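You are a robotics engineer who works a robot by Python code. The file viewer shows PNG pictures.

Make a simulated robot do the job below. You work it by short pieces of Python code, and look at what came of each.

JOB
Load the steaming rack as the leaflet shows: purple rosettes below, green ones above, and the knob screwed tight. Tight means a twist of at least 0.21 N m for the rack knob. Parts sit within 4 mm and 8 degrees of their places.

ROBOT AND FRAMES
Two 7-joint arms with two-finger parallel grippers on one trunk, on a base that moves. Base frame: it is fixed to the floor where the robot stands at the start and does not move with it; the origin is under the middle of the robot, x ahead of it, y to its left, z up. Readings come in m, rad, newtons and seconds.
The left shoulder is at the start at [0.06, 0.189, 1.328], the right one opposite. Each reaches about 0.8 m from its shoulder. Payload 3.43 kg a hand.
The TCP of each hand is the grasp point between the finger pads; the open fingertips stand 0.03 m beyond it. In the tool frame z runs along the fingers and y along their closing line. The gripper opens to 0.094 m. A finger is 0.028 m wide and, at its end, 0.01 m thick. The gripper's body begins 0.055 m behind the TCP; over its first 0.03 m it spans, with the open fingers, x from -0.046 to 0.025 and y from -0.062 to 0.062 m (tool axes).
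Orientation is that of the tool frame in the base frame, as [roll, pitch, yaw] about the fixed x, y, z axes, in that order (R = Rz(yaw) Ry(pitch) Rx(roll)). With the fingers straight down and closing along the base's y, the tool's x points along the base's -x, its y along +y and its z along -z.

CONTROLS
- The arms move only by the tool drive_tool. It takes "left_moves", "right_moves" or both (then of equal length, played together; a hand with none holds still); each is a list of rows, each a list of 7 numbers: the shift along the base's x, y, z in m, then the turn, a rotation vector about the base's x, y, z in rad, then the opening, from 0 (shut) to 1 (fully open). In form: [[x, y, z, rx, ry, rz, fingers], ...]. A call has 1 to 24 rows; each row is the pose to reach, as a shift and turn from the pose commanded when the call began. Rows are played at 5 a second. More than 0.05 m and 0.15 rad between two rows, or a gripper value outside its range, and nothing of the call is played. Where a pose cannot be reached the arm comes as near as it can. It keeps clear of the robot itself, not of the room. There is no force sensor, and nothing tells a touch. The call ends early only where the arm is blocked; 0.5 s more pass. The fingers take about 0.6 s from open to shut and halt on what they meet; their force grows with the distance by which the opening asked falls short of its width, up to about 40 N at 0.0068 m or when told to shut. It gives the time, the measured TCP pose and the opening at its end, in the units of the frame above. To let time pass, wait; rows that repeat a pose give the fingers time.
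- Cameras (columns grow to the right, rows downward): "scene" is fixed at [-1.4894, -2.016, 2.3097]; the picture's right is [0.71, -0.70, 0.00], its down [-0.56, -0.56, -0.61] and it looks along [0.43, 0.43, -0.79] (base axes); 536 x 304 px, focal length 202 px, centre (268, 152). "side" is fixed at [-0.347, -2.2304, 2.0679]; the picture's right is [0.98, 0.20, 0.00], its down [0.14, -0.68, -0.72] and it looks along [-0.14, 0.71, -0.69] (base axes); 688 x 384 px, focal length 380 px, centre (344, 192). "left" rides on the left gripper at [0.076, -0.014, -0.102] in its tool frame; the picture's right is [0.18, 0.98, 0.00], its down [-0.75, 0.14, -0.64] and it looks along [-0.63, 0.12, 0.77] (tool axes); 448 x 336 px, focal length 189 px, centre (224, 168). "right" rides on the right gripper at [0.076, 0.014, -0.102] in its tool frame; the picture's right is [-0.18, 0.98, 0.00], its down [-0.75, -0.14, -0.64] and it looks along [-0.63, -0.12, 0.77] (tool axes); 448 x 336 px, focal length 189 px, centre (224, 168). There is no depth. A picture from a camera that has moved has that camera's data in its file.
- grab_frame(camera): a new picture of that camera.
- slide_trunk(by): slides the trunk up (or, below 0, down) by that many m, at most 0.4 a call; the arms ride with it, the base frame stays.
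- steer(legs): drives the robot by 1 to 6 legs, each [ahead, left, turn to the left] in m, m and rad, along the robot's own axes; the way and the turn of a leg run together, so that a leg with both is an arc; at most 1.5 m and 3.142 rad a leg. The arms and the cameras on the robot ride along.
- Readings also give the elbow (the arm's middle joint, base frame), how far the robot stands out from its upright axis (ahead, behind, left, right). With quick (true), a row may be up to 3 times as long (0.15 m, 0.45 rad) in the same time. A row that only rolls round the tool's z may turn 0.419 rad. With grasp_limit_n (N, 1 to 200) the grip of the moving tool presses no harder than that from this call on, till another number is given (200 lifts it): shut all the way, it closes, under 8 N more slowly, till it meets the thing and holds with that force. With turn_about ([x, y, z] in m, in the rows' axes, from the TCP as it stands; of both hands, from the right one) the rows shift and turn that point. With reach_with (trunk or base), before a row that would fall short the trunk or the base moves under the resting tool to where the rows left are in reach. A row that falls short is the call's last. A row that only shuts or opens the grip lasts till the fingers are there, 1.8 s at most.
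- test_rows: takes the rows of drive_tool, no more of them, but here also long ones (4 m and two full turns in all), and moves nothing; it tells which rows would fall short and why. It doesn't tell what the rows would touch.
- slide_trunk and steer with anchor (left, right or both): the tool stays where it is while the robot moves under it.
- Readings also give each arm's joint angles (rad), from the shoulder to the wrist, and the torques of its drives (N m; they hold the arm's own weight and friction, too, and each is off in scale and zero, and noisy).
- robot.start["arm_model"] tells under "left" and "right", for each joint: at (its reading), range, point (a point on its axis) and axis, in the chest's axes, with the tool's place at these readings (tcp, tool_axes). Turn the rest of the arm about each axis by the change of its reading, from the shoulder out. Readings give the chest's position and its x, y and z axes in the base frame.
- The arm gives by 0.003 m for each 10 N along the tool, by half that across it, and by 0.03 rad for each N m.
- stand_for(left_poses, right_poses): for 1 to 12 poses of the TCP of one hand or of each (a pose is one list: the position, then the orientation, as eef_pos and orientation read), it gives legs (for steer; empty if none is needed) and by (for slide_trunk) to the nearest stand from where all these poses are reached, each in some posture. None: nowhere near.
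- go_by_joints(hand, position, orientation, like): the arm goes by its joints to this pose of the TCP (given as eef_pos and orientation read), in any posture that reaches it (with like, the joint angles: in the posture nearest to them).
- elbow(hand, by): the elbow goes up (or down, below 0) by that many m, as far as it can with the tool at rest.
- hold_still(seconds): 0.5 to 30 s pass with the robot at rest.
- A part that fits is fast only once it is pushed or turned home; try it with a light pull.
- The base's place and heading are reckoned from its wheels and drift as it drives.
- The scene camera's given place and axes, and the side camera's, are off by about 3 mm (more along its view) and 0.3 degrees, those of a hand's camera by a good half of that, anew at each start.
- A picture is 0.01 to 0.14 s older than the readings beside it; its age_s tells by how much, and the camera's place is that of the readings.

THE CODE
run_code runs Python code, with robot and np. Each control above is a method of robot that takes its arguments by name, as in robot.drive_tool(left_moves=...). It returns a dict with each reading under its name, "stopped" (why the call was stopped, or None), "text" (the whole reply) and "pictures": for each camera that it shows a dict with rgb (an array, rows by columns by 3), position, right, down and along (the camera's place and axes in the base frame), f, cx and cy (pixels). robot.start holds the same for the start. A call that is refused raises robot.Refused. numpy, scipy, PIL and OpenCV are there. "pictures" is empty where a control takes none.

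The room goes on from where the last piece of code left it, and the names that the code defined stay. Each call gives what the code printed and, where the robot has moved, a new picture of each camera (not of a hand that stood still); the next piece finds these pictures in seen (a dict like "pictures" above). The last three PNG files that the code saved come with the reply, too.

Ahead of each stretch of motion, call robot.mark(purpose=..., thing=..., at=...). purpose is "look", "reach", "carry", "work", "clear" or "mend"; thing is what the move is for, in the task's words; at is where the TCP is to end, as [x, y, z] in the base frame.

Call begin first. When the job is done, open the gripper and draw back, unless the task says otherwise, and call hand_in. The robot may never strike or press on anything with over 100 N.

Request:
begin()

```text
The code runs in /workdir/runs/start0.
time: 0.0
left_eef_pos: [0.3507, 0.0178, 1.1873]
left_orientation: [3.14, 0.001, 3.14]
left_gripper_width: 0.094
left_joint angles: [-0.531, 0.332, 0.168, 2.065, -0.002, 0.578, 0.532]
left_joint torques: [0.08, -15.02, -8.07, -5.17, 0.04, 0.14, 0.01]
left_elbow: [0.1955, 0.1096, 1.6047]
right_eef_pos: [0.2785, -0.3058, 1.1349]
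right_orientation: [3.141, -0.002, -3.141]
right_gripper_width: 0.0938
right_joint angles: [0.489, 0.157, 0.459, 2.269, 0.0, 0.257, -0.489]
right_joint torques: [0.34, -6.87, -5.57, -1.56, 0.15, -0.04, 0.1]
right_elbow: [0.1888, -0.2585, 1.5939]
trunk travel left (down, up): [-0.9, 0.09]
robot x, y, heading: [-0.0028, 0.0007, -0.004]
stands out: [0.404, 0.23, 0.277, 0.368]
chest position: [0.0017, -0.0006, 1.328]
chest axes: [[1.0, 0.0, -0.001], [0.0, 1.0, 0.0008], [0.001, -0.0008, 1.0]]
at 0 s; pictures: scene, right, left, side
```

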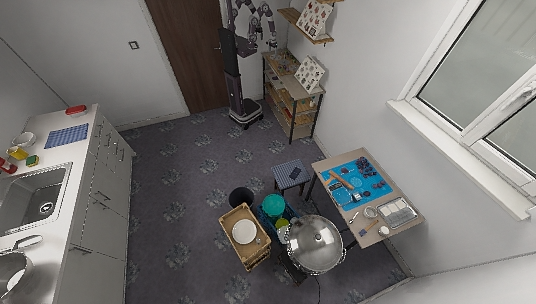

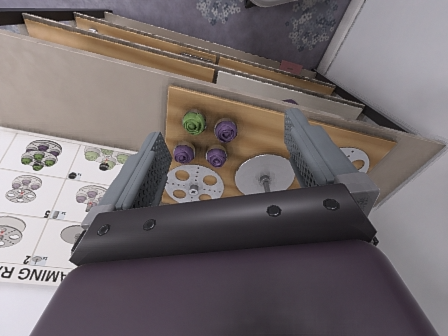

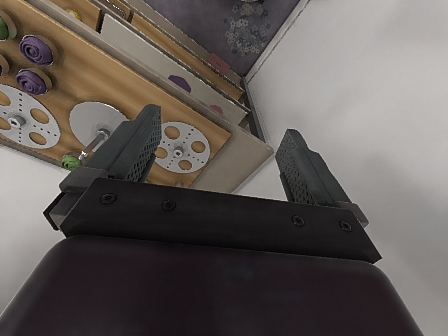

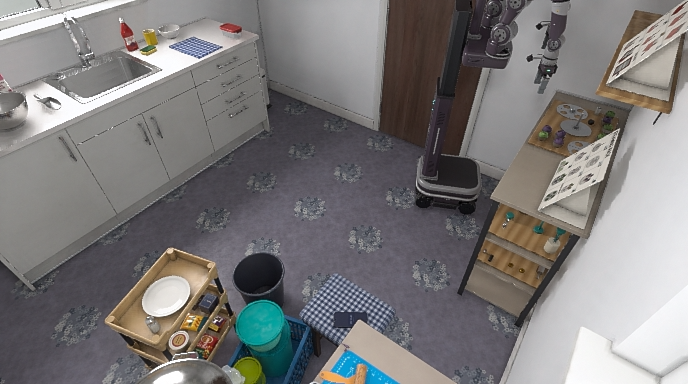

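```python
from PIL import Image
import cv2, json
print(robot.start.keys())
P=robot.start['pictures']
for k,v in P.items():
    print(k,{a:(np.round(b,4).tolist() if a!='rgb' else b.shape) for a,b in v.items()})
def up(img,name,box=None,s=3,rot=0):
    im=Image.fromarray(np.asarray(img).astype(np.uint8))
    if box: im=im.crop(box)
    im=im.resize((int(im.width*s),int(im.height*s)),Image.LANCZOS)
    if rot: im=im.rotate(rot,expand=True)
    im.save(name)
up(P['right']['rgb'],'a.png',s=3,rot=180)
up(P['left']['rgb'],'b.png',s=3,rot=180)
up(P['side']['rgb'],'c.png',box=(480,0,688,260),s=5)
print(robot.start['arm_model'])
```

```text
dict_keys(['stopped', 'text', 'time', 'left_eef_pos', 'left_orientation', 'left_gripper_width', 'left_joint angles', 'left_joint torques', 'left_elbow', 'right_eef_pos', 'right_orientation', 'right_gripper_width', 'right_joint angles', 'right_joint torques', 'right_elbow', 'trunk travel left (down, up)', 'robot x, y, heading', 'stands out', 'chest position', 'chest axes', 'pictures', 'arm_model'])
scene {'position': [-1.4894, -2.016, 2.3097], 'right': [0.7121, -0.7021, 0.0], 'down': [-0.5562, -0.5641, -0.6103], 'along': [0.4285, 0.4346, -0.7922], 'f': 201.5, 'cx': 268.0, 'cy': 152.0, 'age_s': 0.044, 'rgb': (304, 536, 3)}
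right {'position': [0.203, -0.2916, 1.2386], 'right': [0.1834, 0.983, 0.001], 'down': [0.7537, -0.1413, 0.6418], 'along': [0.631, -0.1169, -0.7669], 'f': 189.4, 'cx': 224.0, 'cy': 168.0, 'age_s': 0.041, 'rgb': (336, 448, 3)}
left {'position': [0.2733, 0.005, 1.2895], 'right': [-0.1839, 0.983, 0.0017], 'down': [0.753, 0.1397, 0.6431], 'along': [0.6318, 0.1196, -0.7659], 'f': 189.4, 'cx': 224.0, 'cy': 168.0, 'age_s': 0.041, 'rgb': (336, 448, 3)}
side {'position': [-0.347, -2.2304, 2.0679], 'right': [0.9806, 0.1958, 0.0], 'down': [0.136, -0.681, -0.7195], 'along': [-0.1409, 0.7056, -0.6944], 'f': 379.5, 'cx': 344.0, 'cy': 192.0, 'age_s': 0.037, 'rgb': (384, 688, 3)}
{'left': {'at': [-0.53093, 0.33109, 0.1672, 2.06507, -0.00227, 0.57683, 0.53302], 'range': [[-2.25147, 2.25147], [-0.31416, 2.70526], [-0.45379, 1.65806], [0.03491, 2.56563], [-2.86234, 2.86234], [-2.00713, 0.95993], [-3.00197, 3.00197]], 'point': [[0.0588, 0.1899, -0.0997], [0.0587, 0.1899, 0.0003], [0.103, 0.1639, 0.1505], [0.1946, 0.1102, 0.2735], [0.2605, 0.0715, 0.2201], [0.3473, 0.0205, 0.0661], [0.3475, 0.0205, -0.0039]], 'axis': [[-0.001, 0.0008, 1.0], [0.5063, 0.8624, -0.0002], [0.5063, 0.8624, -0.0002], [0.5063, 0.8624, -0.0002], [-0.472, 0.2773, 0.8368], [0.508, 0.8614, 0.0011], [-0.0026, 0.0003, 1.0]], 'slides': [False, False, False, False, False, False, False], 'tcp': [0.3479, 0.0204, -0.1389], 'tool_axes': [[-1.0, -0.0002, -0.0026], [-0.0002, 1.0, -0.0003], [0.0026, -0.0003, -1.0]]}, 'right': {'at': [0.48904, 0.15743, 0.45815, 2.26963, 0.0, 0.25621, -0.48922], 'range': [[-2.25147, 2.25147], [-0.31416, 2.70526], [-0.45379, 1.65806], [0.03491, 2.56563], [-2.86234, 2.86234], [-2.00713, 0.95993], [-3.00197, 3.00197]], 'point': [[0.0588, -0.1878, -0.0994], [0.0587, -0.1877, 0.0006], [0.0805, -0.1993, 0.1574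], [0.1863, -0.2556, 0.2672], [0.2354, -0.2817, 0.1923], [0.2767, -0.3038, 0.0145], [0.2768, -0.3038, -0.0555]], 'axis': [[0.001, -0.0008, -1.0], [0.4698, 0.8828, -0.0003], [0.4698, 0.8828, -0.0003], [0.4698, 0.8828, -0.0003], [0.2247, -0.1199, -0.967], [0.4698, 0.8828, -0.0003], [0.001, -0.0008, -1.0]], 'slides': [False, False, False, False, False, False, False], 'tcp': [0.2769, -0.3039, -0.1905], 'tool_axes': [[-1.0, -0.0001, -0.001], [-0.0001, 1.0, -0.0008], [0.001, -0.0008, -1.0]]}}
at 0 s; pictures: a.png, b.png, c.png
```

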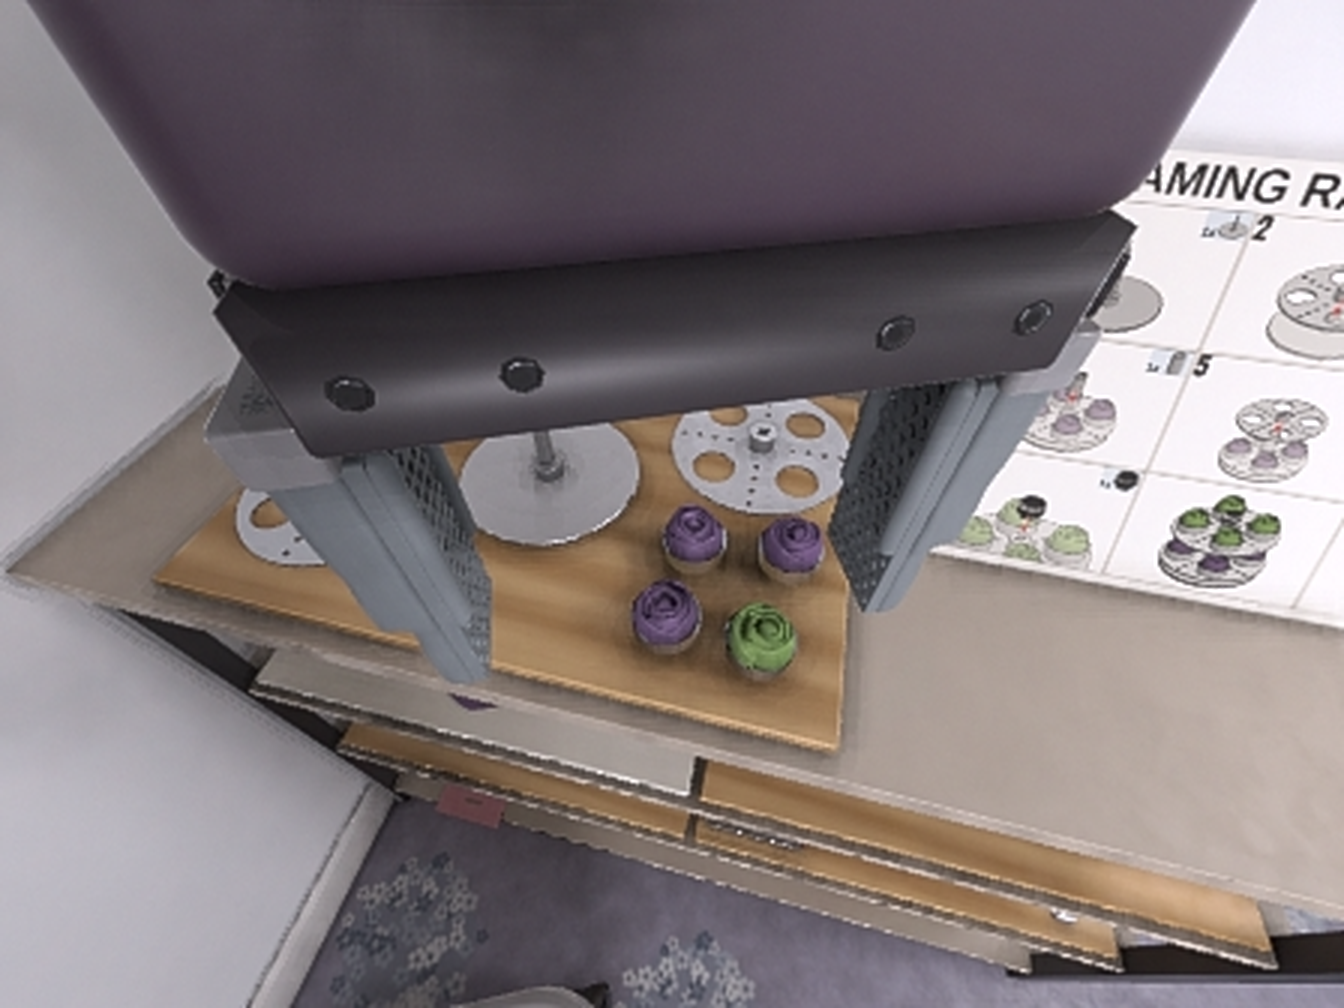

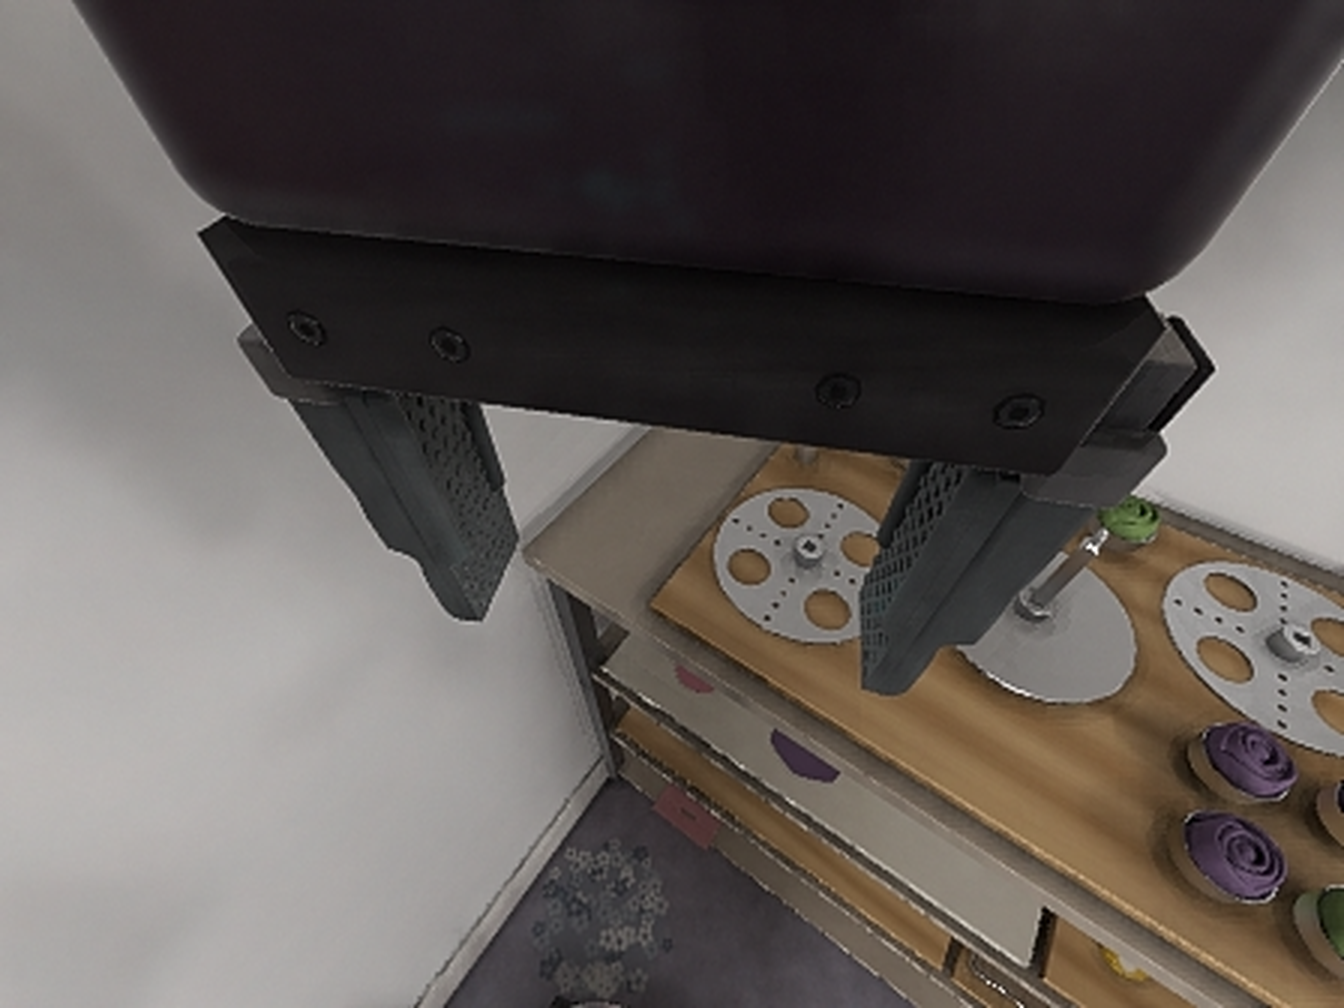

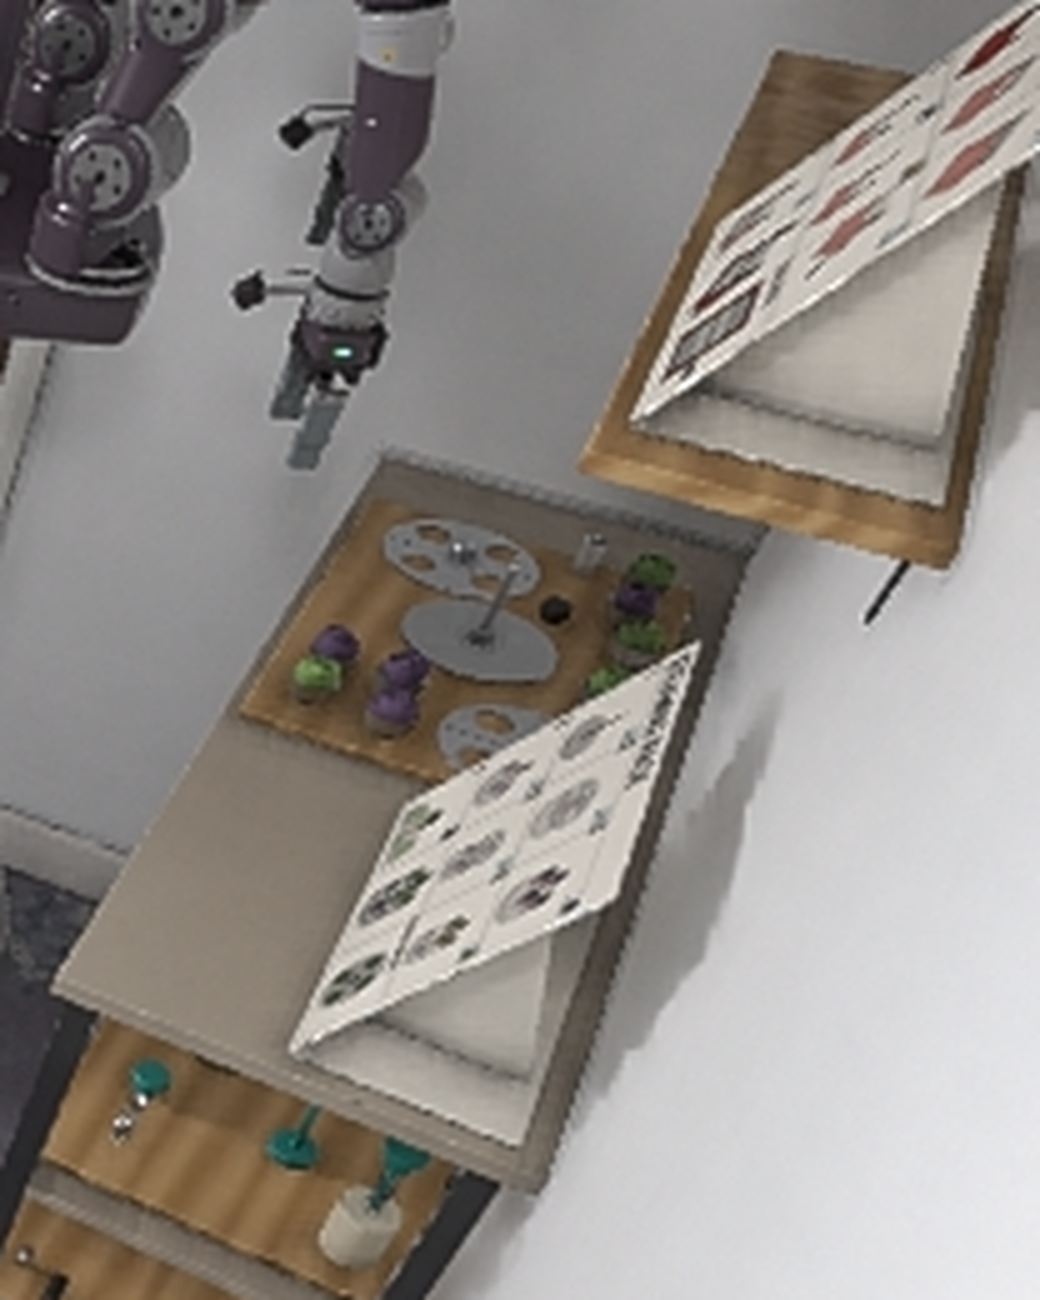

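```python
from scipy.spatial.transform import Rotation as Rot
from scipy.optimize import least_squares
np.set_printoptions(precision=4,suppress=True,linewidth=150)
def ray(c,u,v):
    d=np.array(c['along'])+np.array(c['right'])*(u-c['cx'])/c['f']+np.array(c['down'])*(v-c['cy'])/c['f']
    return np.array(c['position']),d/np.linalg.norm(d)
def proj(c,p):
    d=np.asarray(p)-np.array(c['position'])
    z=d@np.array(c['along'])
    return np.stack([c['cx']+c['f']*(d@np.array(c['right']))/z,c['cy']+c['f']*(d@np.array(c['down']))/z],-1)
def onz(c,u,v,z):
    o,d=ray(c,u,v); return o+d*(z-o[2])/d[2]
def tri(obs):
    A=np.zeros((3,3));b=np.zeros(3)
    for c,u,v in obs:
        o,d=ray(c,u,v);M=np.eye(3)-np.outer(d,d);A+=M;b+=M@o
    p=np.linalg.solve(A,b)
    return p,[np.round(proj(c,p)-[u,v],1).tolist() for c,u,v in obs]
R_,L_,S_=P['right'],P['left'],P['side']
r3=lambda x,y:(R_,448-x/3,336-y/3)
l3=lambda x,y:(L_,448-x/3,336-y/3)
s5=lambda x,y:(S_,480+x/5,y/5)
print('purpleA',tri([r3(667,603),l3(1250,850),s5(336,636)]))
print('purpleB',tri([r3(693,523),l3(1260,755),s5(405,660)]))
print('hub R',tri([r3(762,430),l3(1300,638)]))
print('post foot',tri([r3(550,468),l3(1035,607),s5(482,638)]))
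print('post top',tri([l3(1100,540),s5(514,570)]))
print('hub L',tri([l3(808,545),s5(461,546)]))
print('board corner FL',tri([r3(155,578),l3(652,603),s5(376,502)]))
print('board corner FR',tri([r3(838,748),s5(243,708)]))
print('shelf corner FL',tri([r3(8,572),l3(525,553),s5(384,455)]))
for n,p in dict(leafBL=(405,800),leafBR=(292,1050),shelfFR=(55,985),shelfBR=(540,1180),shelfBL=(765,530)).items():
    print(n,onz(*s5(*p),0.87))
up(P['scene']['rgb'],'c.png',box=(200,0,360,160),s=7)
up(P['right']['rgb'],'a.png',box=(0,110,150,300),s=7,rot=180)
```

```text
purpleA (array([ 0.3969, -0.3245,  0.8937]), [[-0.3, -1.2], [0.2, 0.3], [0.4, -0.2]])
purpleB (array([ 0.4602, -0.3568,  0.8937]), [[-0.5, -1.6], [0.3, 1.3], [0.2, -0.3]])
hub R (array([ 0.5692, -0.4437,  0.8787]), [[0.1, -0.7], [-0.5, 0.6]])
post foot (array([ 0.5701, -0.2503,  0.8651]), [[-1.0, -0.5], [0.7, 0.9], [-0.2, -0.2]])
post top (array([ 0.5691, -0.2545,  0.955 ]), [[0.2, -1.2], [0.5, -0.3]])
hub L (array([ 0.5912, -0.0597,  0.8693]), [[0.2, -1.0], [0.5, -0.2]])
board corner FL (array([0.5256, 0.0723, 0.845 ]), [[-1.9, -0.2], [0.4, 0.8], [-0.3, -0.3]])
board corner FR (array([ 0.2983, -0.4195,  0.851 ]), [[0.1, 0.5], [-0.2, -0.0]])
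shelf corner FL (array([0.5612, 0.2046, 0.8387]), [[-0.7, 0.0], [-0.0, 0.8], [-0.4, 0.0]])
leafBL [ 0.4249 -0.5765  0.87  ]
leafBR [ 0.2579 -0.9584  0.87  ]
shelfFR [ 0.0627 -0.9158  0.87  ]
shelfBR [ 0.4313 -1.0714  0.87  ]
shelfBL [0.9494 0.0444 0.87  ]
at 0 s; pictures: c.png, a.png
```

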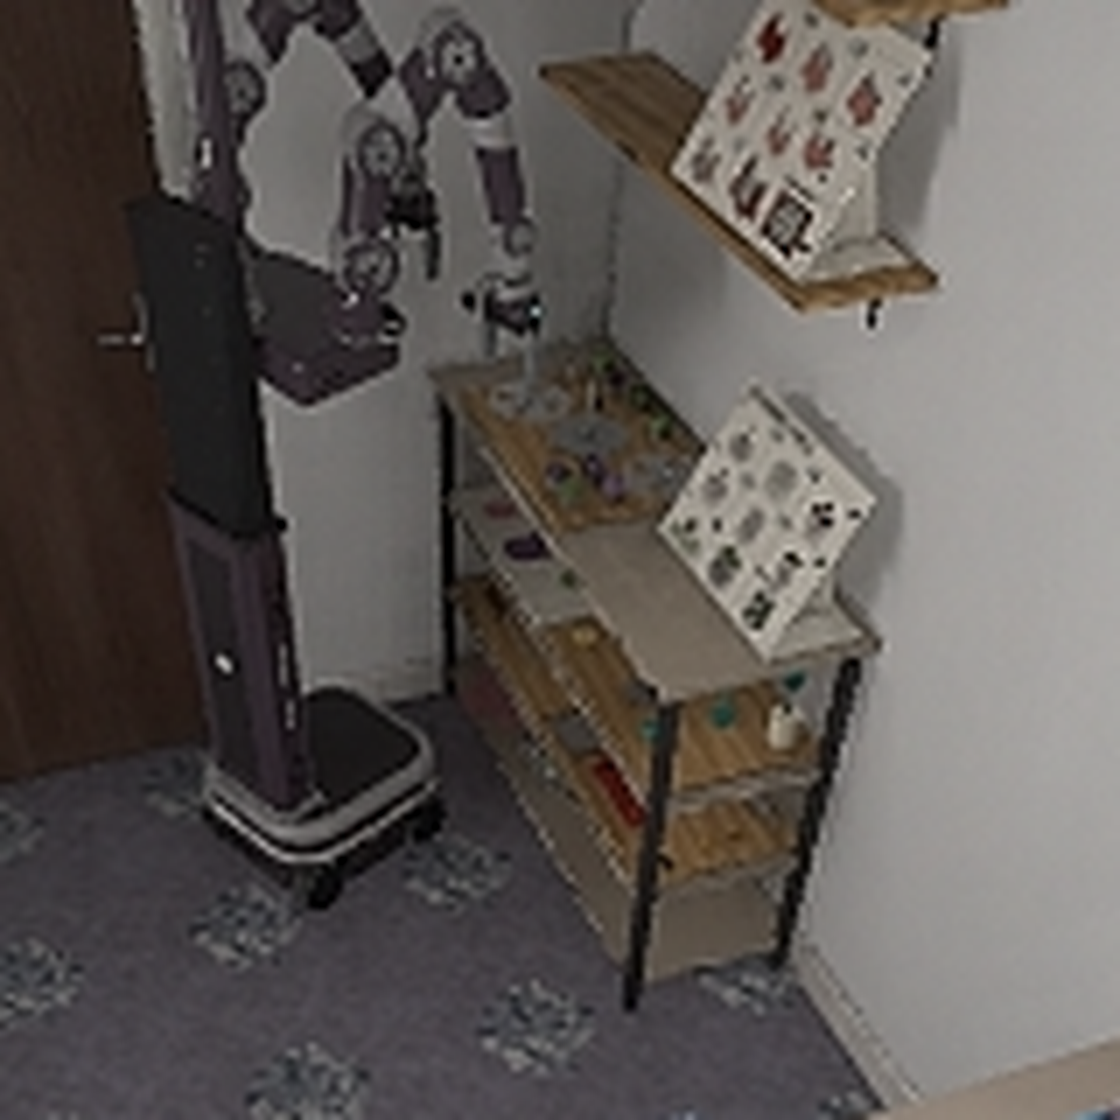

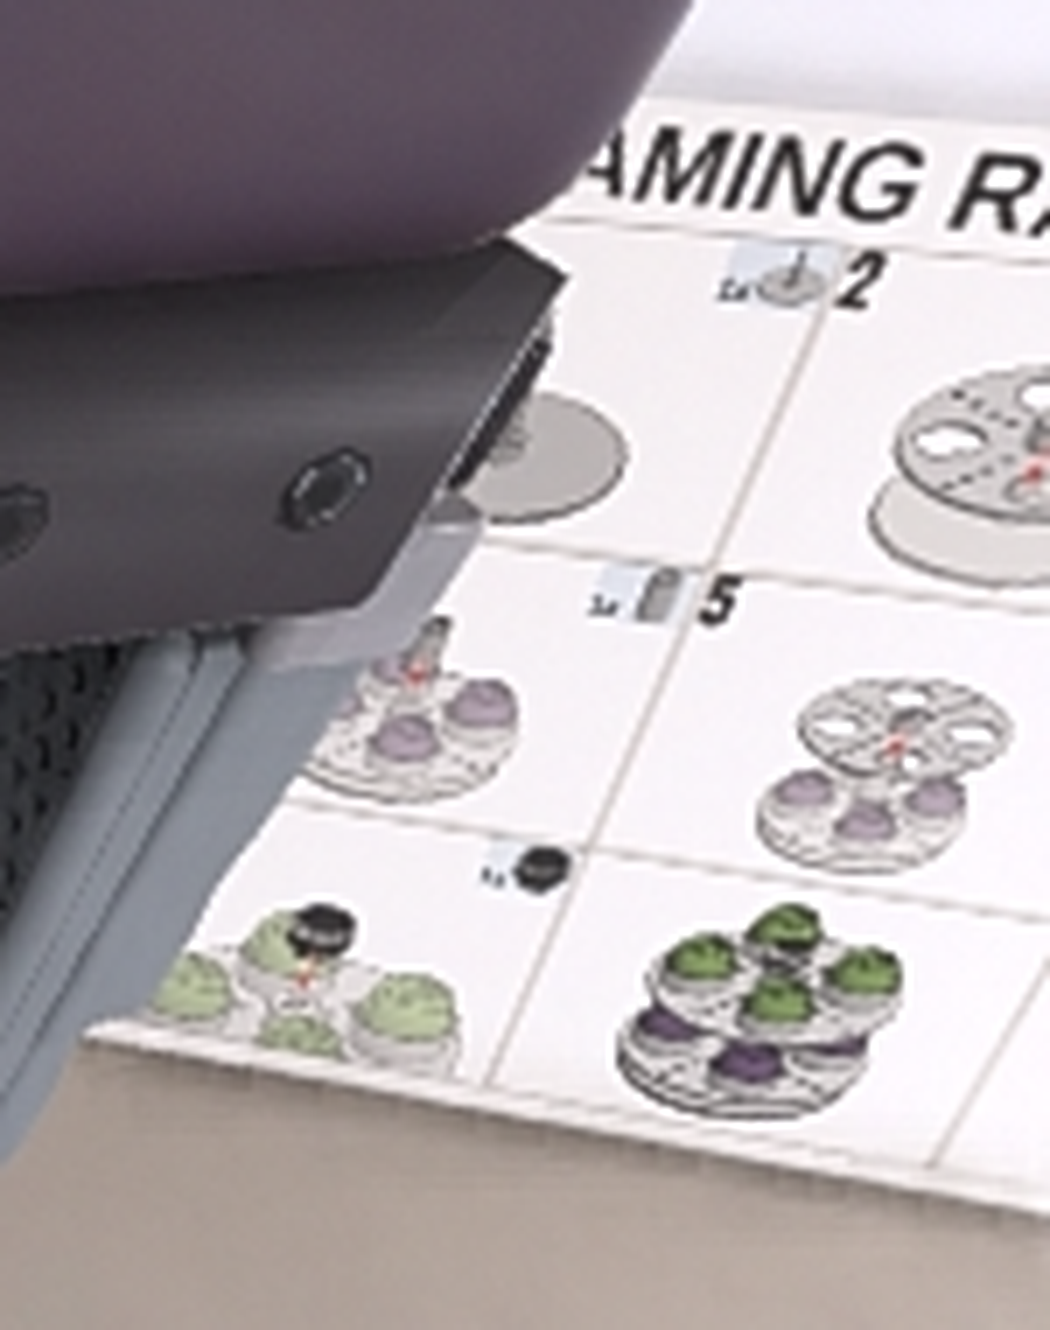

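```python
C_=P['scene']
c7=lambda x,y:(C_,200+x/7,y/7)
print('wallshelf FR',tri([s5(582,463),c7(800,303)]))
print('wallshelf BR',tri([s5(955,560),c7(937,283)]))
print('wallshelf FL',tri([s5(777,52),c7(542,68)]))
print('leaf TL',tri([s5(698,643),c7(752,388)]))
print('leaf TR',tri([s5(617,897),c7(876,498)]))
print('leaf BR',tri([s5(292,1050),c7(765,657)]))
print('leaf BL',tri([s5(405,800),c7(658,527)]))
print('shelf FR',tri([s5(55,983),c7(668,700)]))
print('shelf BR',tri([s5(540,1178),c7(880,642)]))
for n,p,z in [('g1',(652,568),.89),('p',(636,598),.89),('g2',(641,636),.89),('g3',(607,680),.89),('knob',(555,608),.87),('spacer',(590,570),.855),('pC',(392,700),.89),('gF',(318,672),.89)]:
    print(n,onz(*s5(*p),z))
src=np.float32([[698,643],[617,897],[292,1050],[405,800]])/5+np.float32([480,0])-0.5
dst=np.float32([[0,0],[1000,0],[1000,760],[0,760]])
H=cv2.getPerspectiveTransform(src,dst)
Image.fromarray(cv2.warpPerspective(S_['rgb'],H,(1000,760),flags=cv2.INTER_CUBIC)).save('a.png')
up(S_['rgb'],'b.png',box=(520,90,630,170),s=11)
```

```text
wallshelf FR (array([ 0.2956, -0.8601,  1.3839]), [[-0.1, 0.1], [0.0, -0.0]])
wallshelf BR (array([ 0.5005, -0.9528,  1.3817]), [[-1.0, 1.3], [0.1, -0.5]])
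wallshelf FL (array([0.6995, 0.0329, 1.3911]), [[-0.9, 1.3], [0.0, -0.6]])
leaf TL (array([ 0.5779, -0.6076,  1.0849]), [[-1.8, 2.6], [0.0, -1.1]])
leaf TR (array([ 0.4102, -0.9869,  1.0958]), [[-0.6, 0.9], [-0.0, -0.4]])
leaf BR (array([ 0.2728, -0.9271,  0.8359]), [[-0.4, 0.7], [-0.0, -0.3]])
leaf BL (array([ 0.441 , -0.5414,  0.8388]), [[-0.5, 0.9], [-0.0, -0.4]])
shelf FR (array([ 0.0718, -0.8827,  0.8346]), [[-0.6, 1.2], [-0.1, -0.5]])
shelf BR (array([ 0.4552, -1.0351,  0.8295]), [[-0.4, 0.8], [-0.1, -0.3]])
g1 [ 0.7739 -0.1072  0.89  ]
p [ 0.7381 -0.1768  0.89  ]
g2 [ 0.7217 -0.2557  0.89  ]
g3 [ 0.6625 -0.3503  0.89  ]
knob [ 0.6612 -0.1816  0.87  ]
spacer [ 0.7348 -0.063   0.855 ]
pC [ 0.4328 -0.4323  0.89  ]
gF [ 0.366  -0.3948  0.89  ]
at 0 s; pictures: a.png, b.png
```

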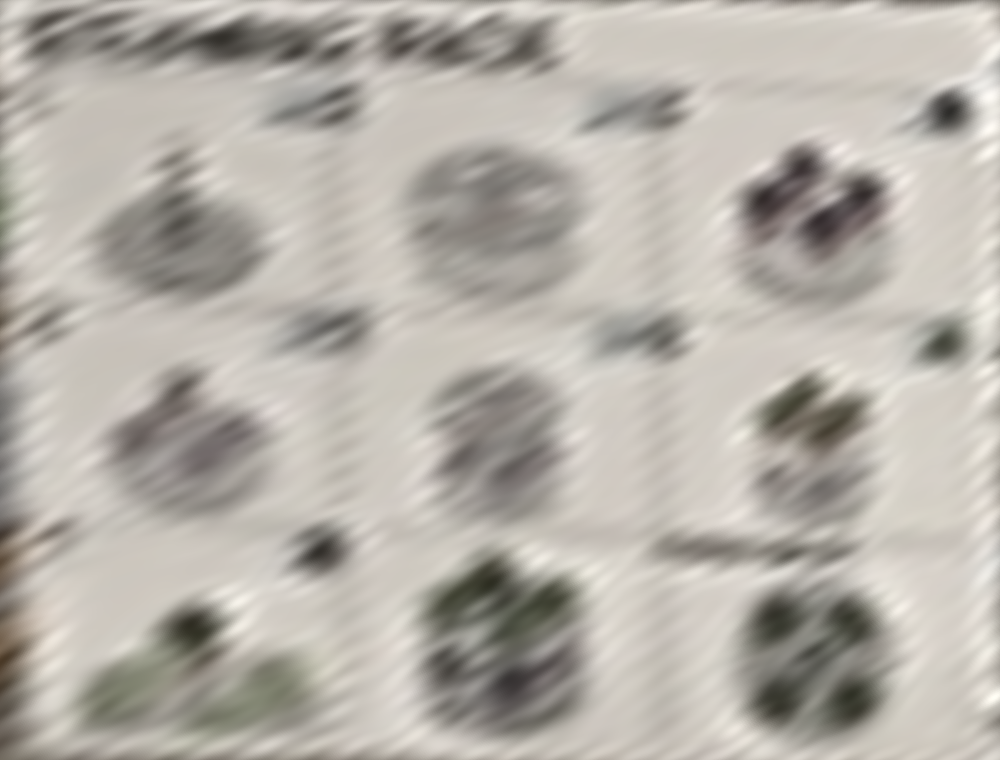

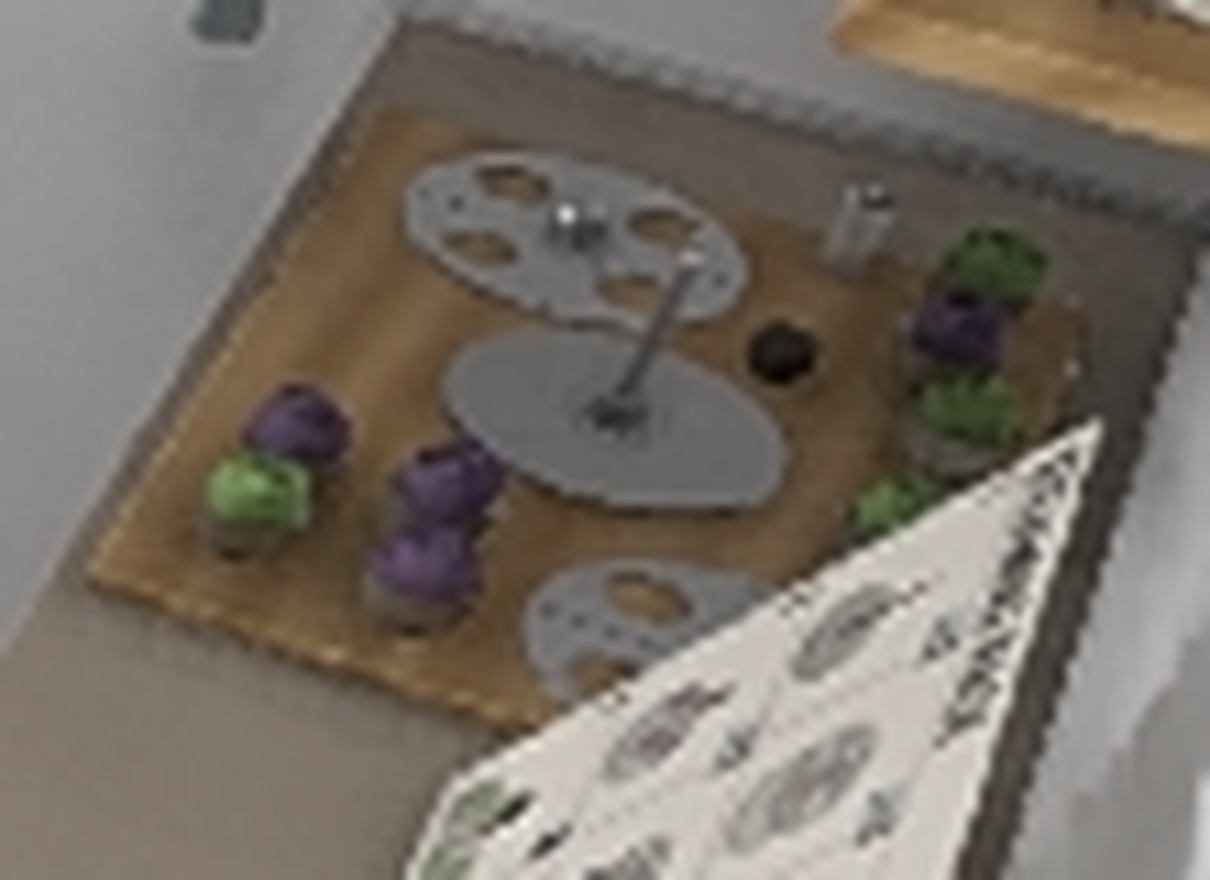

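```python
th=np.deg2rad(-24.3)
U=np.array([np.cos(th),np.sin(th),0]);W=np.array([-np.sin(th),np.cos(th),0]);Z=np.array([0,0,1.])
def uw(p): p=np.asarray(p); return np.array([p@U,p@W,p[2]])
def xy(u,w,z): return u*U+w*W+z*Z
for n,p in dict(FL=[.5612,.2046,.84],FR=[.0718,-.8827,.83],BR=[.4552,-1.0351,.83],bFL=[.5256,.0723,.845],bFR=[.2983,-.4195,.851],post=[.57,-.252,.95],hubR=[.5692,-.4437,.88],hubL=[.5912,-.0597,.87],g1=[.7739,-.1072,.89],p=[.7381,-.1768,.89],g2=[.7217,-.2557,.89],g3=[.6625,-.3503,.89],knob=[.6612,-.1816,.87],sp=[.7348,-.063,.855],pA=[.3969,-.3245,.89],pB=[.4602,-.3568,.89],pC=[.4328,-.4323,.89],gF=[.366,-.3948,.89],wsFR=[.2956,-.8601,1.38],wsFL=[.6995,.0329,1.39],leafTL=[.5779,-.6076,1.085],leafBL=[.441,-.5414,.84]).items():
    print(n,uw(p))
def draw(c,name,polys,box=None,s=4,rot=0):
    im=Image.fromarray(c['rgb'])
    if box is None: box=(0,0,im.width,im.height)
    im=im.crop(box); im=np.array(im.resize((int(im.width*s),int(im.height*s)),Image.LANCZOS))
    cols=[(255,0,0),(0,255,0),(0,255,255),(255,255,0),(255,0,255)]
    for i,pl in enumerate(polys):
        q=(proj(c,np.atleast_2d(pl))-box[:2])*s-0.5
        if len(q)==1: cv2.drawMarker(im,tuple(np.round(q[0]).astype(int).tolist()),cols[i%5],cv2.MARKER_CROSS,12,1)
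        else: cv2.polylines(im,[np.round(q*16).astype(np.int32)],False,cols[i%5],1,cv2.LINE_AA,4)
    im=Image.fromarray(im)
    if rot: im=im.rotate(rot,expand=True)
    im.save(name)
sq=lambda a,b,c,z:np.array([[a,c,z],[a,-c,z],[-b,-c,z],[-b,c,z],[a,c,z]])
draw(S_,'a.png',[sq(.23,.23,.23,.2),sq(.23,.23,.23,0),sq(.13,.2,.27,1.2)],box=(390,0,590,240),s=5)
draw(C_,'b.png',[sq(.23,.23,.23,.2),sq(.23,.23,.23,0),sq(.13,.2,.27,1.2)],box=(200,0,330,140),s=8)
```

```text
FL [0.4273 0.4174 0.84  ]
FR [ 0.4287 -0.7749  0.83  ]
BR [ 0.8408 -0.7561  0.83  ]
bFL [0.4493 0.2822 0.845 ]
bFR [ 0.4445 -0.2596  0.851 ]
post [0.6232 0.0049 0.95  ]
hubR [ 0.7014 -0.1702  0.88  ]
hubL [0.5634 0.1889 0.87  ]
g1 [0.7494 0.2208 0.89  ]
p [0.7455 0.1426 0.89  ]
g2 [0.763  0.0639 0.89  ]
g3 [ 0.748  -0.0466  0.89  ]
knob [0.6774 0.1066 0.87  ]
sp [0.6956 0.245  0.855 ]
pA [ 0.4953 -0.1324  0.89  ]
pB [ 0.5663 -0.1358  0.89  ]
pC [ 0.5724 -0.2159  0.89  ]
gF [ 0.496  -0.2092  0.89  ]
wsFR [ 0.6234 -0.6623  1.38  ]
wsFL [0.624  0.3178 1.39  ]
leafTL [ 0.7767 -0.316   1.085 ]
leafBL [ 0.6247 -0.312   0.84  ]
at 0 s; pictures: a.png, b.png
```

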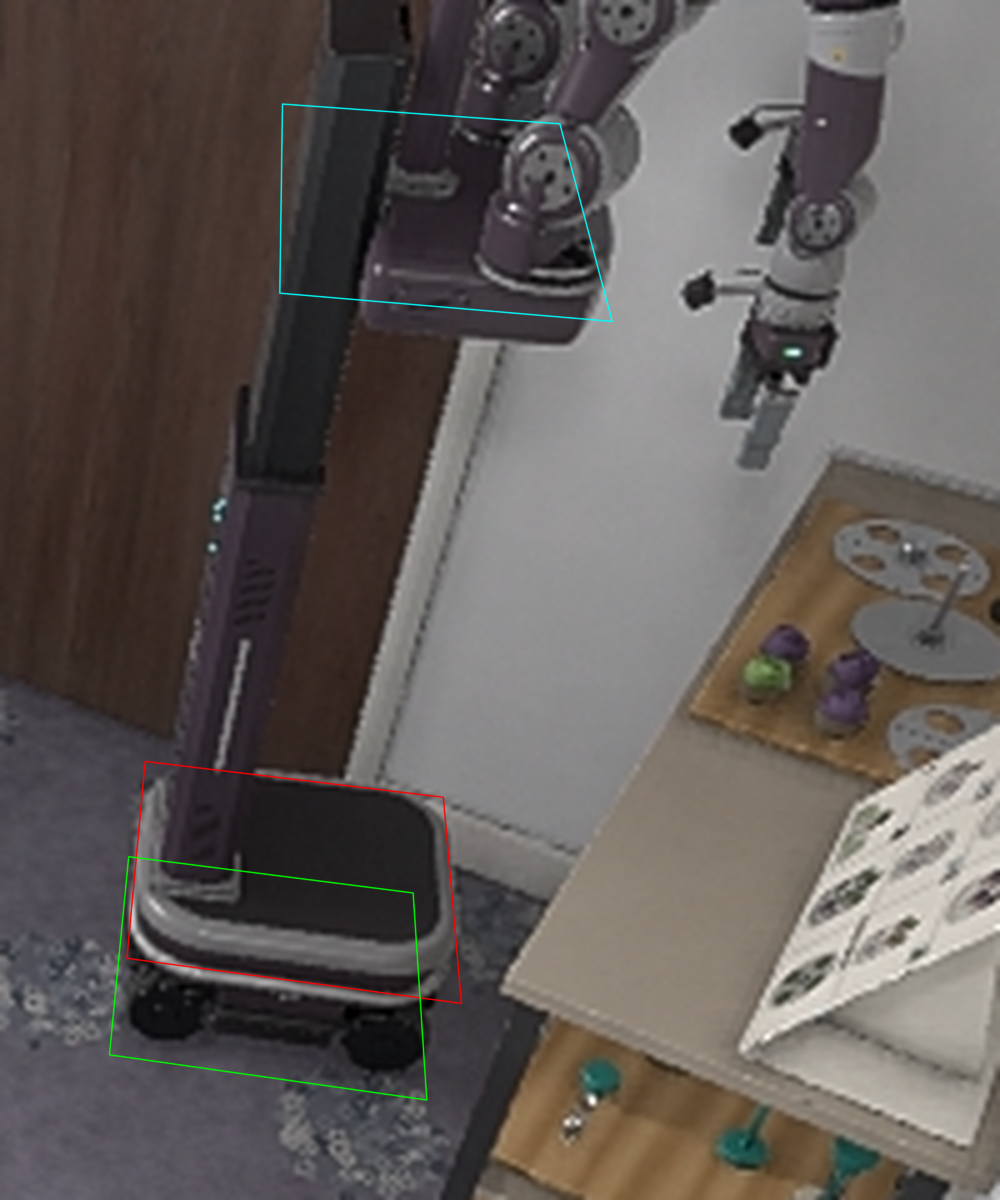

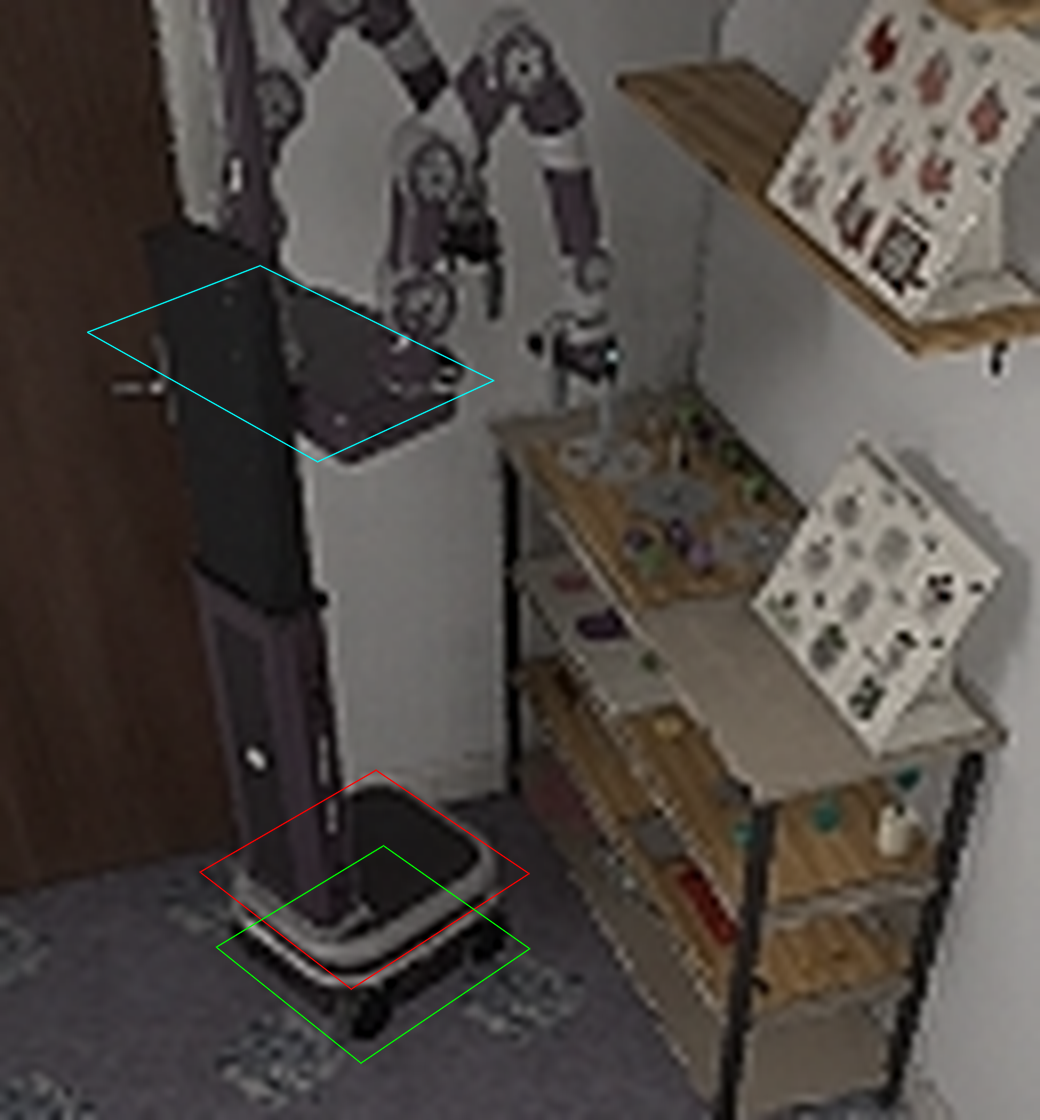

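```python
AM=robot.start['arm_model']
def fk(hand,q,pts=False):
    m=AM[hand];T=np.eye(4);out=[]
    for i in range(7):
        a=np.array(m['axis'][i]);a=a/np.linalg.norm(a);p=np.array(m['point'][i])
        out.append(T[:3,:3]@p+T[:3,3])
        R=Rot.from_rotvec(a*(q[i]-m['at'][i])).as_matrix();E=np.eye(4);E[:3,:3]=R;E[:3,3]=p-R@p
        T=T@E
    p=T[:3,:3]@np.array(m['tcp'])+T[:3,3];R=T[:3,:3]@np.array(m['tool_axes']).T
    return (p,R,np.array(out)) if pts else (p,R)
def ik(hand,p,R,q0=None):
    m=AM[hand];rg=np.array(m['range']);q0=np.array(m['at'] if q0 is None else q0)
    def f(q):
        a,B=fk(hand,q);return np.r_[(a-p)*100,Rot.from_matrix(B@R.T).as_rotvec()*30,0.02*(q-q0)]
    s=least_squares(f,np.clip(q0,rg[:,0]+.031,rg[:,1]-.031),bounds=(rg[:,0]+.03,rg[:,1]-.03))
    return s.x,np.linalg.norm(s.fun[:6])
def Rd(yaw,tilt=0.):
    # fingers down; yaw 0: camera on -x side; tilt>0: fingers lean ahead
    return (Rot.from_euler('z',yaw)*Rot.from_euler('y',-tilt)).as_matrix()@np.diag([-1.,1,-1])
for dz in [0.0,-0.1,-0.15,-0.2,-0.25]:
    row=[]
    for z in [0.90,1.0,1.05]:
        best=0
        for r in np.arange(0.40,0.62,0.01):
            q,e=ik('right',np.array([0.059+r,-0.188,z-1.328-dz]),Rd(0))
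            if e<0.05: best=r
        row.append(round(best,2))
    print(dz,row)
for r in [0.25,0.35,0.45,0.52]:
    q,e=ik('right',np.array([0.059+r,-0.188,0.9-1.328+0.12]),Rd(0)); print(r,q,e,fk('right',q,True)[2][3]+[0.16,0,1.208])
pose=lambda u,w,z:list(xy(u,w,z))+[np.pi,0,np.pi+th]
print(robot.stand_for(left_poses=[pose(.75,.22,.91),pose(.75,.14,.91),pose(.763,.064,.91),pose(.62,0,1.02)],right_poses=[pose(.75,-.05,.91),pose(.49,-.2,.91),pose(.62,0,1.02),pose(.68,0.04,.92)])['text'])
```

```text
0.0 [np.float64(0.54), np.float64(0.55), np.float64(0.55)]
-0.1 [np.float64(0.55), np.float64(0.53), np.float64(0.51)]
-0.15 [np.float64(0.55), np.float64(0.51), np.float64(0.48)]
-0.2 [np.float64(0.53), np.float64(0.48), np.float64(0.42)]
-0.25 [np.float64(0.51), np.float64(0.42), 0]
0.25 [ 0.0008  0.5202  0.6449  2.0609 -0.0096 -0.0836  0.0087] 7.290274098985109e-05 [ 0.457  -0.1878  1.3774]
0.35 [ 0.0006  0.7039  0.4476  1.7876  0.004   0.2033 -0.0045] 4.355194583926234e-05 [ 0.4804 -0.1878  1.3629]
0.45 [ 0.0004  0.953   0.2507  1.4375  0.0017  0.5012 -0.002 ] 4.2712544332813755e-05 [ 0.5086 -0.1878  1.3255]
0.52 [ 0.0004  1.1969  0.0887  1.1025  0.0012  0.7543 -0.0013] 7.667912899956965e-05 [ 0.5285 -0.1878  1.2783]
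legs: None
by: None
at 0 s; pictures: scene, side
```

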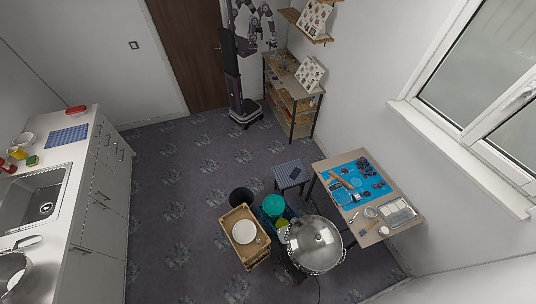

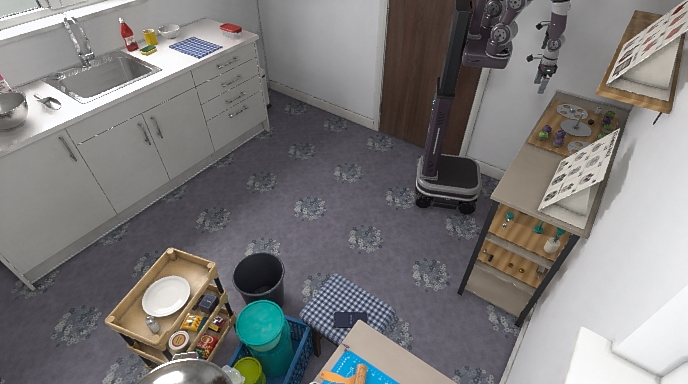

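```python
def clr_pts(pts):
    # pts in shelf frame (u,w,z): distance of the arm's centre line to the wall shelf
    segs=np.vstack([np.linspace(pts[i],pts[i+1],15) for i in range(1,len(pts)-1)])
    du=np.maximum(0.62-segs[:,0],0);dz=np.maximum(np.maximum(1.355-segs[:,2],segs[:,2]-1.395),0)
    return np.hypot(du,dz).min()
for dz in [0,-0.06,-0.12]:
    ch=np.array([0.16,0,1.328+dz]);print('dz',dz)
    for hand,p,t in [('left',(.75,.22,.91),0),('left',(.75,.22,.91),10),('left',(.763,.064,.91),10),('left',(.763,.064,1.0),10),('right',(.748,-.047,.91),10),('right',(.748,-.047,1.0),10),('right',(.623,0,1.03),0),('right',(.68,0.04,1.02),0),('right',(.68,0.04,1.02),10),('right',(.49,-.2,.9),0)]:
        q,e=ik(hand,np.array(p)-ch,Rd(0,np.deg2rad(t)))
        pts=fk(hand,q,True)[2]+ch
        print('  ',hand,p,t,'err %.2f'%e,'clr %.3f'%clr_pts(pts),'elbow',pts[3],q.round(2))
```

```text
dz 0
   left (0.75, 0.22, 0.91) 0 err 0.00 clr 0.100 elbow [0.5355 0.208  1.283 ] [ 0.06  1.64 -0.08  0.8  -0.    0.78 -0.06]
   left (0.75, 0.22, 0.91) 10 err 0.00 clr 0.077 elbow [0.5367 0.2094 1.3185] [ 0.06  1.48  0.04  1.05  0.02  0.41 -0.08]
   left (0.763, 0.064, 0.91) 10 err 0.00 clr 0.100 elbow [0.5273 0.1136 1.2905] [-0.24  1.61 -0.05  0.85 -0.08  0.56  0.31]
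   left (0.763, 0.064, 1.0) 10 err 0.00 clr 0.022 elbow [0.525  0.1142 1.3777] [-0.24  1.31  0.    1.09 -0.08  0.57  0.3 ]
   right (0.748, -0.047, 0.91) 10 err 0.00 clr 0.095 elbow [ 0.5237 -0.1007  1.3012] [-0.28  1.52  0.06  0.89 -0.1   0.51  0.36]
   right (0.748, -0.047, 1.0) 10 err 2.64 clr 0.028 elbow [ 0.5172 -0.0915  1.3981] [-0.31  1.35 -0.21  1.39  2.83 -0.43 -2.55]
   right (0.623, 0, 1.03) 0 err 0.00 clr 0.051 elbow [ 0.4775 -0.0674  1.4555] [-0.43  0.91  0.26  1.47  0.    0.5   0.43]
   right (0.68, 0.04, 1.02) 0 err 0.00 clr 0.035 elbow [ 0.4951 -0.0512  1.4034] [-0.46  1.17  0.1   1.14  0.    0.73  0.46]
   right (0.68, 0.04, 1.02) 10 err 1.24 clr 0.052 elbow [ 0.4846 -0.0395  1.4313] [-0.51  1.25 -0.21  1.56  2.83 -0.4  -2.36]
   right (0.49, -0.2, 0.9) 0 err 0.00 clr 0.107 elbow [ 0.5066 -0.2006  1.3772] [ 0.04  0.97  0.64  1.72 -0.   -0.19 -0.04]
dz -0.06
   left (0.75, 0.22, 0.91) 0 err 0.00 clr 0.097 elbow [0.5376 0.2081 1.2857] [ 0.06  1.42 -0.03  0.98 -0.    0.77 -0.06]
   left (0.75, 0.22, 0.91) 10 err 0.00 clr 0.082 elbow [0.5328 0.2091 1.3151] [ 0.06  1.28  0.06  1.19  0.02  0.43 -0.08]
   left (0.763, 0.064, 0.91) 10 err 0.00 clr 0.099 elbow [0.528  0.1134 1.2914] [-0.24  1.39 -0.01  1.03 -0.08  0.56  0.31]
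   left (0.763, 0.064, 1.0) 10 err 0.00 clr 0.034 elbow [0.5145 0.1168 1.364 ] [-0.24  1.16  0.    1.18 -0.07  0.64  0.3 ]
   right (0.748, -0.047, 0.91) 10 err 0.00 clr 0.097 elbow [ 0.5222 -0.1011  1.2996] [-0.28  1.31  0.11  1.04 -0.09  0.52  0.36]
   right (0.748, -0.047, 1.0) 10 err 0.00 clr 0.038 elbow [ 0.5069 -0.1055  1.3712] [-0.28  1.07  0.12  1.18 -0.08  0.61  0.34]
   right (0.623, 0, 1.03) 0 err 0.00 clr 0.061 elbow [ 0.4577 -0.0766  1.4378] [-0.43  0.77  0.23  1.53  0.    0.6   0.43]
   right (0.68, 0.04, 1.02) 0 err 0.00 clr 0.045 elbow [ 0.4829 -0.0572  1.3863] [-0.46  1.03  0.1   1.2   0.    0.81  0.46]
   right (0.68, 0.04, 1.02) 10 err 0.00 clr 0.060 elbow [ 0.4677 -0.0544  1.4068] [-0.49  0.91  0.2   1.34 -0.16  0.55  0.62]
   right (0.49, -0.2, 0.9) 0 err 0.00 clr 0.121 elbow [ 0.4894 -0.1998  1.3777] [ 0.04  0.75  0.64  1.87 -0.01 -0.13 -0.04]
dz -0.12
   left (0.75, 0.22, 0.91) 0 err 0.00 clr 0.106 elbow [0.5306 0.2077 1.2765] [ 0.06  1.26 -0.02  1.09 -0.    0.81 -0.06]
   left (0.75, 0.22, 0.91) 10 err 0.00 clr 0.094 elbow [0.5214 0.2085 1.3043] [ 0.06  1.12  0.07  1.29  0.02  0.49 -0.08]
   left (0.763, 0.064, 0.91) 10 err 0.00 clr 0.108 elbow [0.5203 0.1153 1.2819] [-0.24  1.23  0.    1.14 -0.07  0.6   0.3 ]
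   left (0.763, 0.064, 1.0) 10 err 0.00 clr 0.051 elbow [0.5004 0.1203 1.3423] [-0.24  1.04 -0.02  1.22 -0.06  0.73  0.29]
   right (0.748, -0.047, 0.91) 10 err 0.00 clr 0.107 elbow [ 0.5132 -0.1037  1.2893] [-0.28  1.14  0.12  1.14 -0.09  0.57  0.35]
   right (0.748, -0.047, 1.0) 10 err 0.00 clr 0.054 elbow [ 0.492  -0.1097  1.3496] [-0.28  0.95  0.1   1.22 -0.07  0.7   0.33]
   right (0.623, 0, 1.03) 0 err 0.00 clr 0.074 elbow [ 0.4355 -0.0869  1.4129] [-0.43  0.66  0.2   1.56  0.    0.73  0.43]
   right (0.68, 0.04, 1.02) 0 err 0.00 clr 0.060 elbow [ 0.4684 -0.0643  1.3617] [-0.46  0.92  0.08  1.23  0.    0.92  0.46]
   right (0.68, 0.04, 1.02) 10 err 0.00 clr 0.073 elbow [ 0.4505 -0.0636  1.3831] [-0.49  0.79  0.16  1.37 -0.13  0.66  0.59]
   right (0.49, -0.2, 0.9) 0 err 0.00 clr 0.139 elbow [ 0.4642 -0.1987  1.3764] [ 0.04  0.58  0.56  2.04 -0.02 -0.03 -0.02]
at 0 s; pictures: none, as the robot has not moved
```

```python
LOG=[]  # all hand pictures with their readings
def keep(r,tag):
    global ST
    ST=r
    for h in ('left','right'):
        c=r['pictures'].get(h) if r.get('pictures') else None
        if c is not None:
            c=dict(c);c['hand']=h;c['tag']=tag;c['tcp']=np.array(r[h+'_eef_pos']);c['ori']=np.array(r[h+'_orientation']);c['w']=r[h+'_gripper_width'];LOG.append(c)
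    return r
keep(robot.start,'start')
robot.mark(purpose='reach',thing='steaming rack parts on the board',at=list(xy(0.51,0.02,1.187)))
r=robot.steer(legs=[[0.1576,-0.0339,float(th)]])
print(r['text']);print(r['pictures'].keys())
keep(r,'stand');
```

```text
time: 2.2
left_eef_pos: [0.4726, -0.196, 1.1877]
left_orientation: [3.137, -0.001, 2.712]
left_gripper_width: 0.094
left_joint angles: [-0.531, 0.332, 0.168, 2.065, -0.002, 0.579, 0.534]
left_joint torques: [0.17, -15.42, -8.16, -5.2, 0.01, 0.15, 0.03]
left_elbow: [0.3688, -0.0477, 1.6025]
right_eef_pos: [0.2725, -0.462, 1.1359]
right_orientation: [3.14, -0.004, 2.713]
right_gripper_width: 0.0938
right_joint angles: [0.489, 0.159, 0.457, 2.267, 0.0, 0.258, -0.49]
right_joint torques: [0.44, -7.31, -5.59, -1.23, 0.15, -0.04, 0.08]
right_elbow: [0.2094, -0.3797, 1.5953]
trunk travel left (down, up): [-0.9, 0.09]
robot x, y, heading: [0.1459, -0.0637, -0.429]
stands out: [0.406, 0.256, 0.277, 0.369]
chest position: [0.1462, -0.0683, 1.3275]
chest axes: [[0.9095, -0.4156, -0.0021], [0.4156, 0.9095, 0.0014], [0.0013, -0.0021, 1.0]]
dict_keys([])
at 2 s; pictures: scene, right, left, side
```

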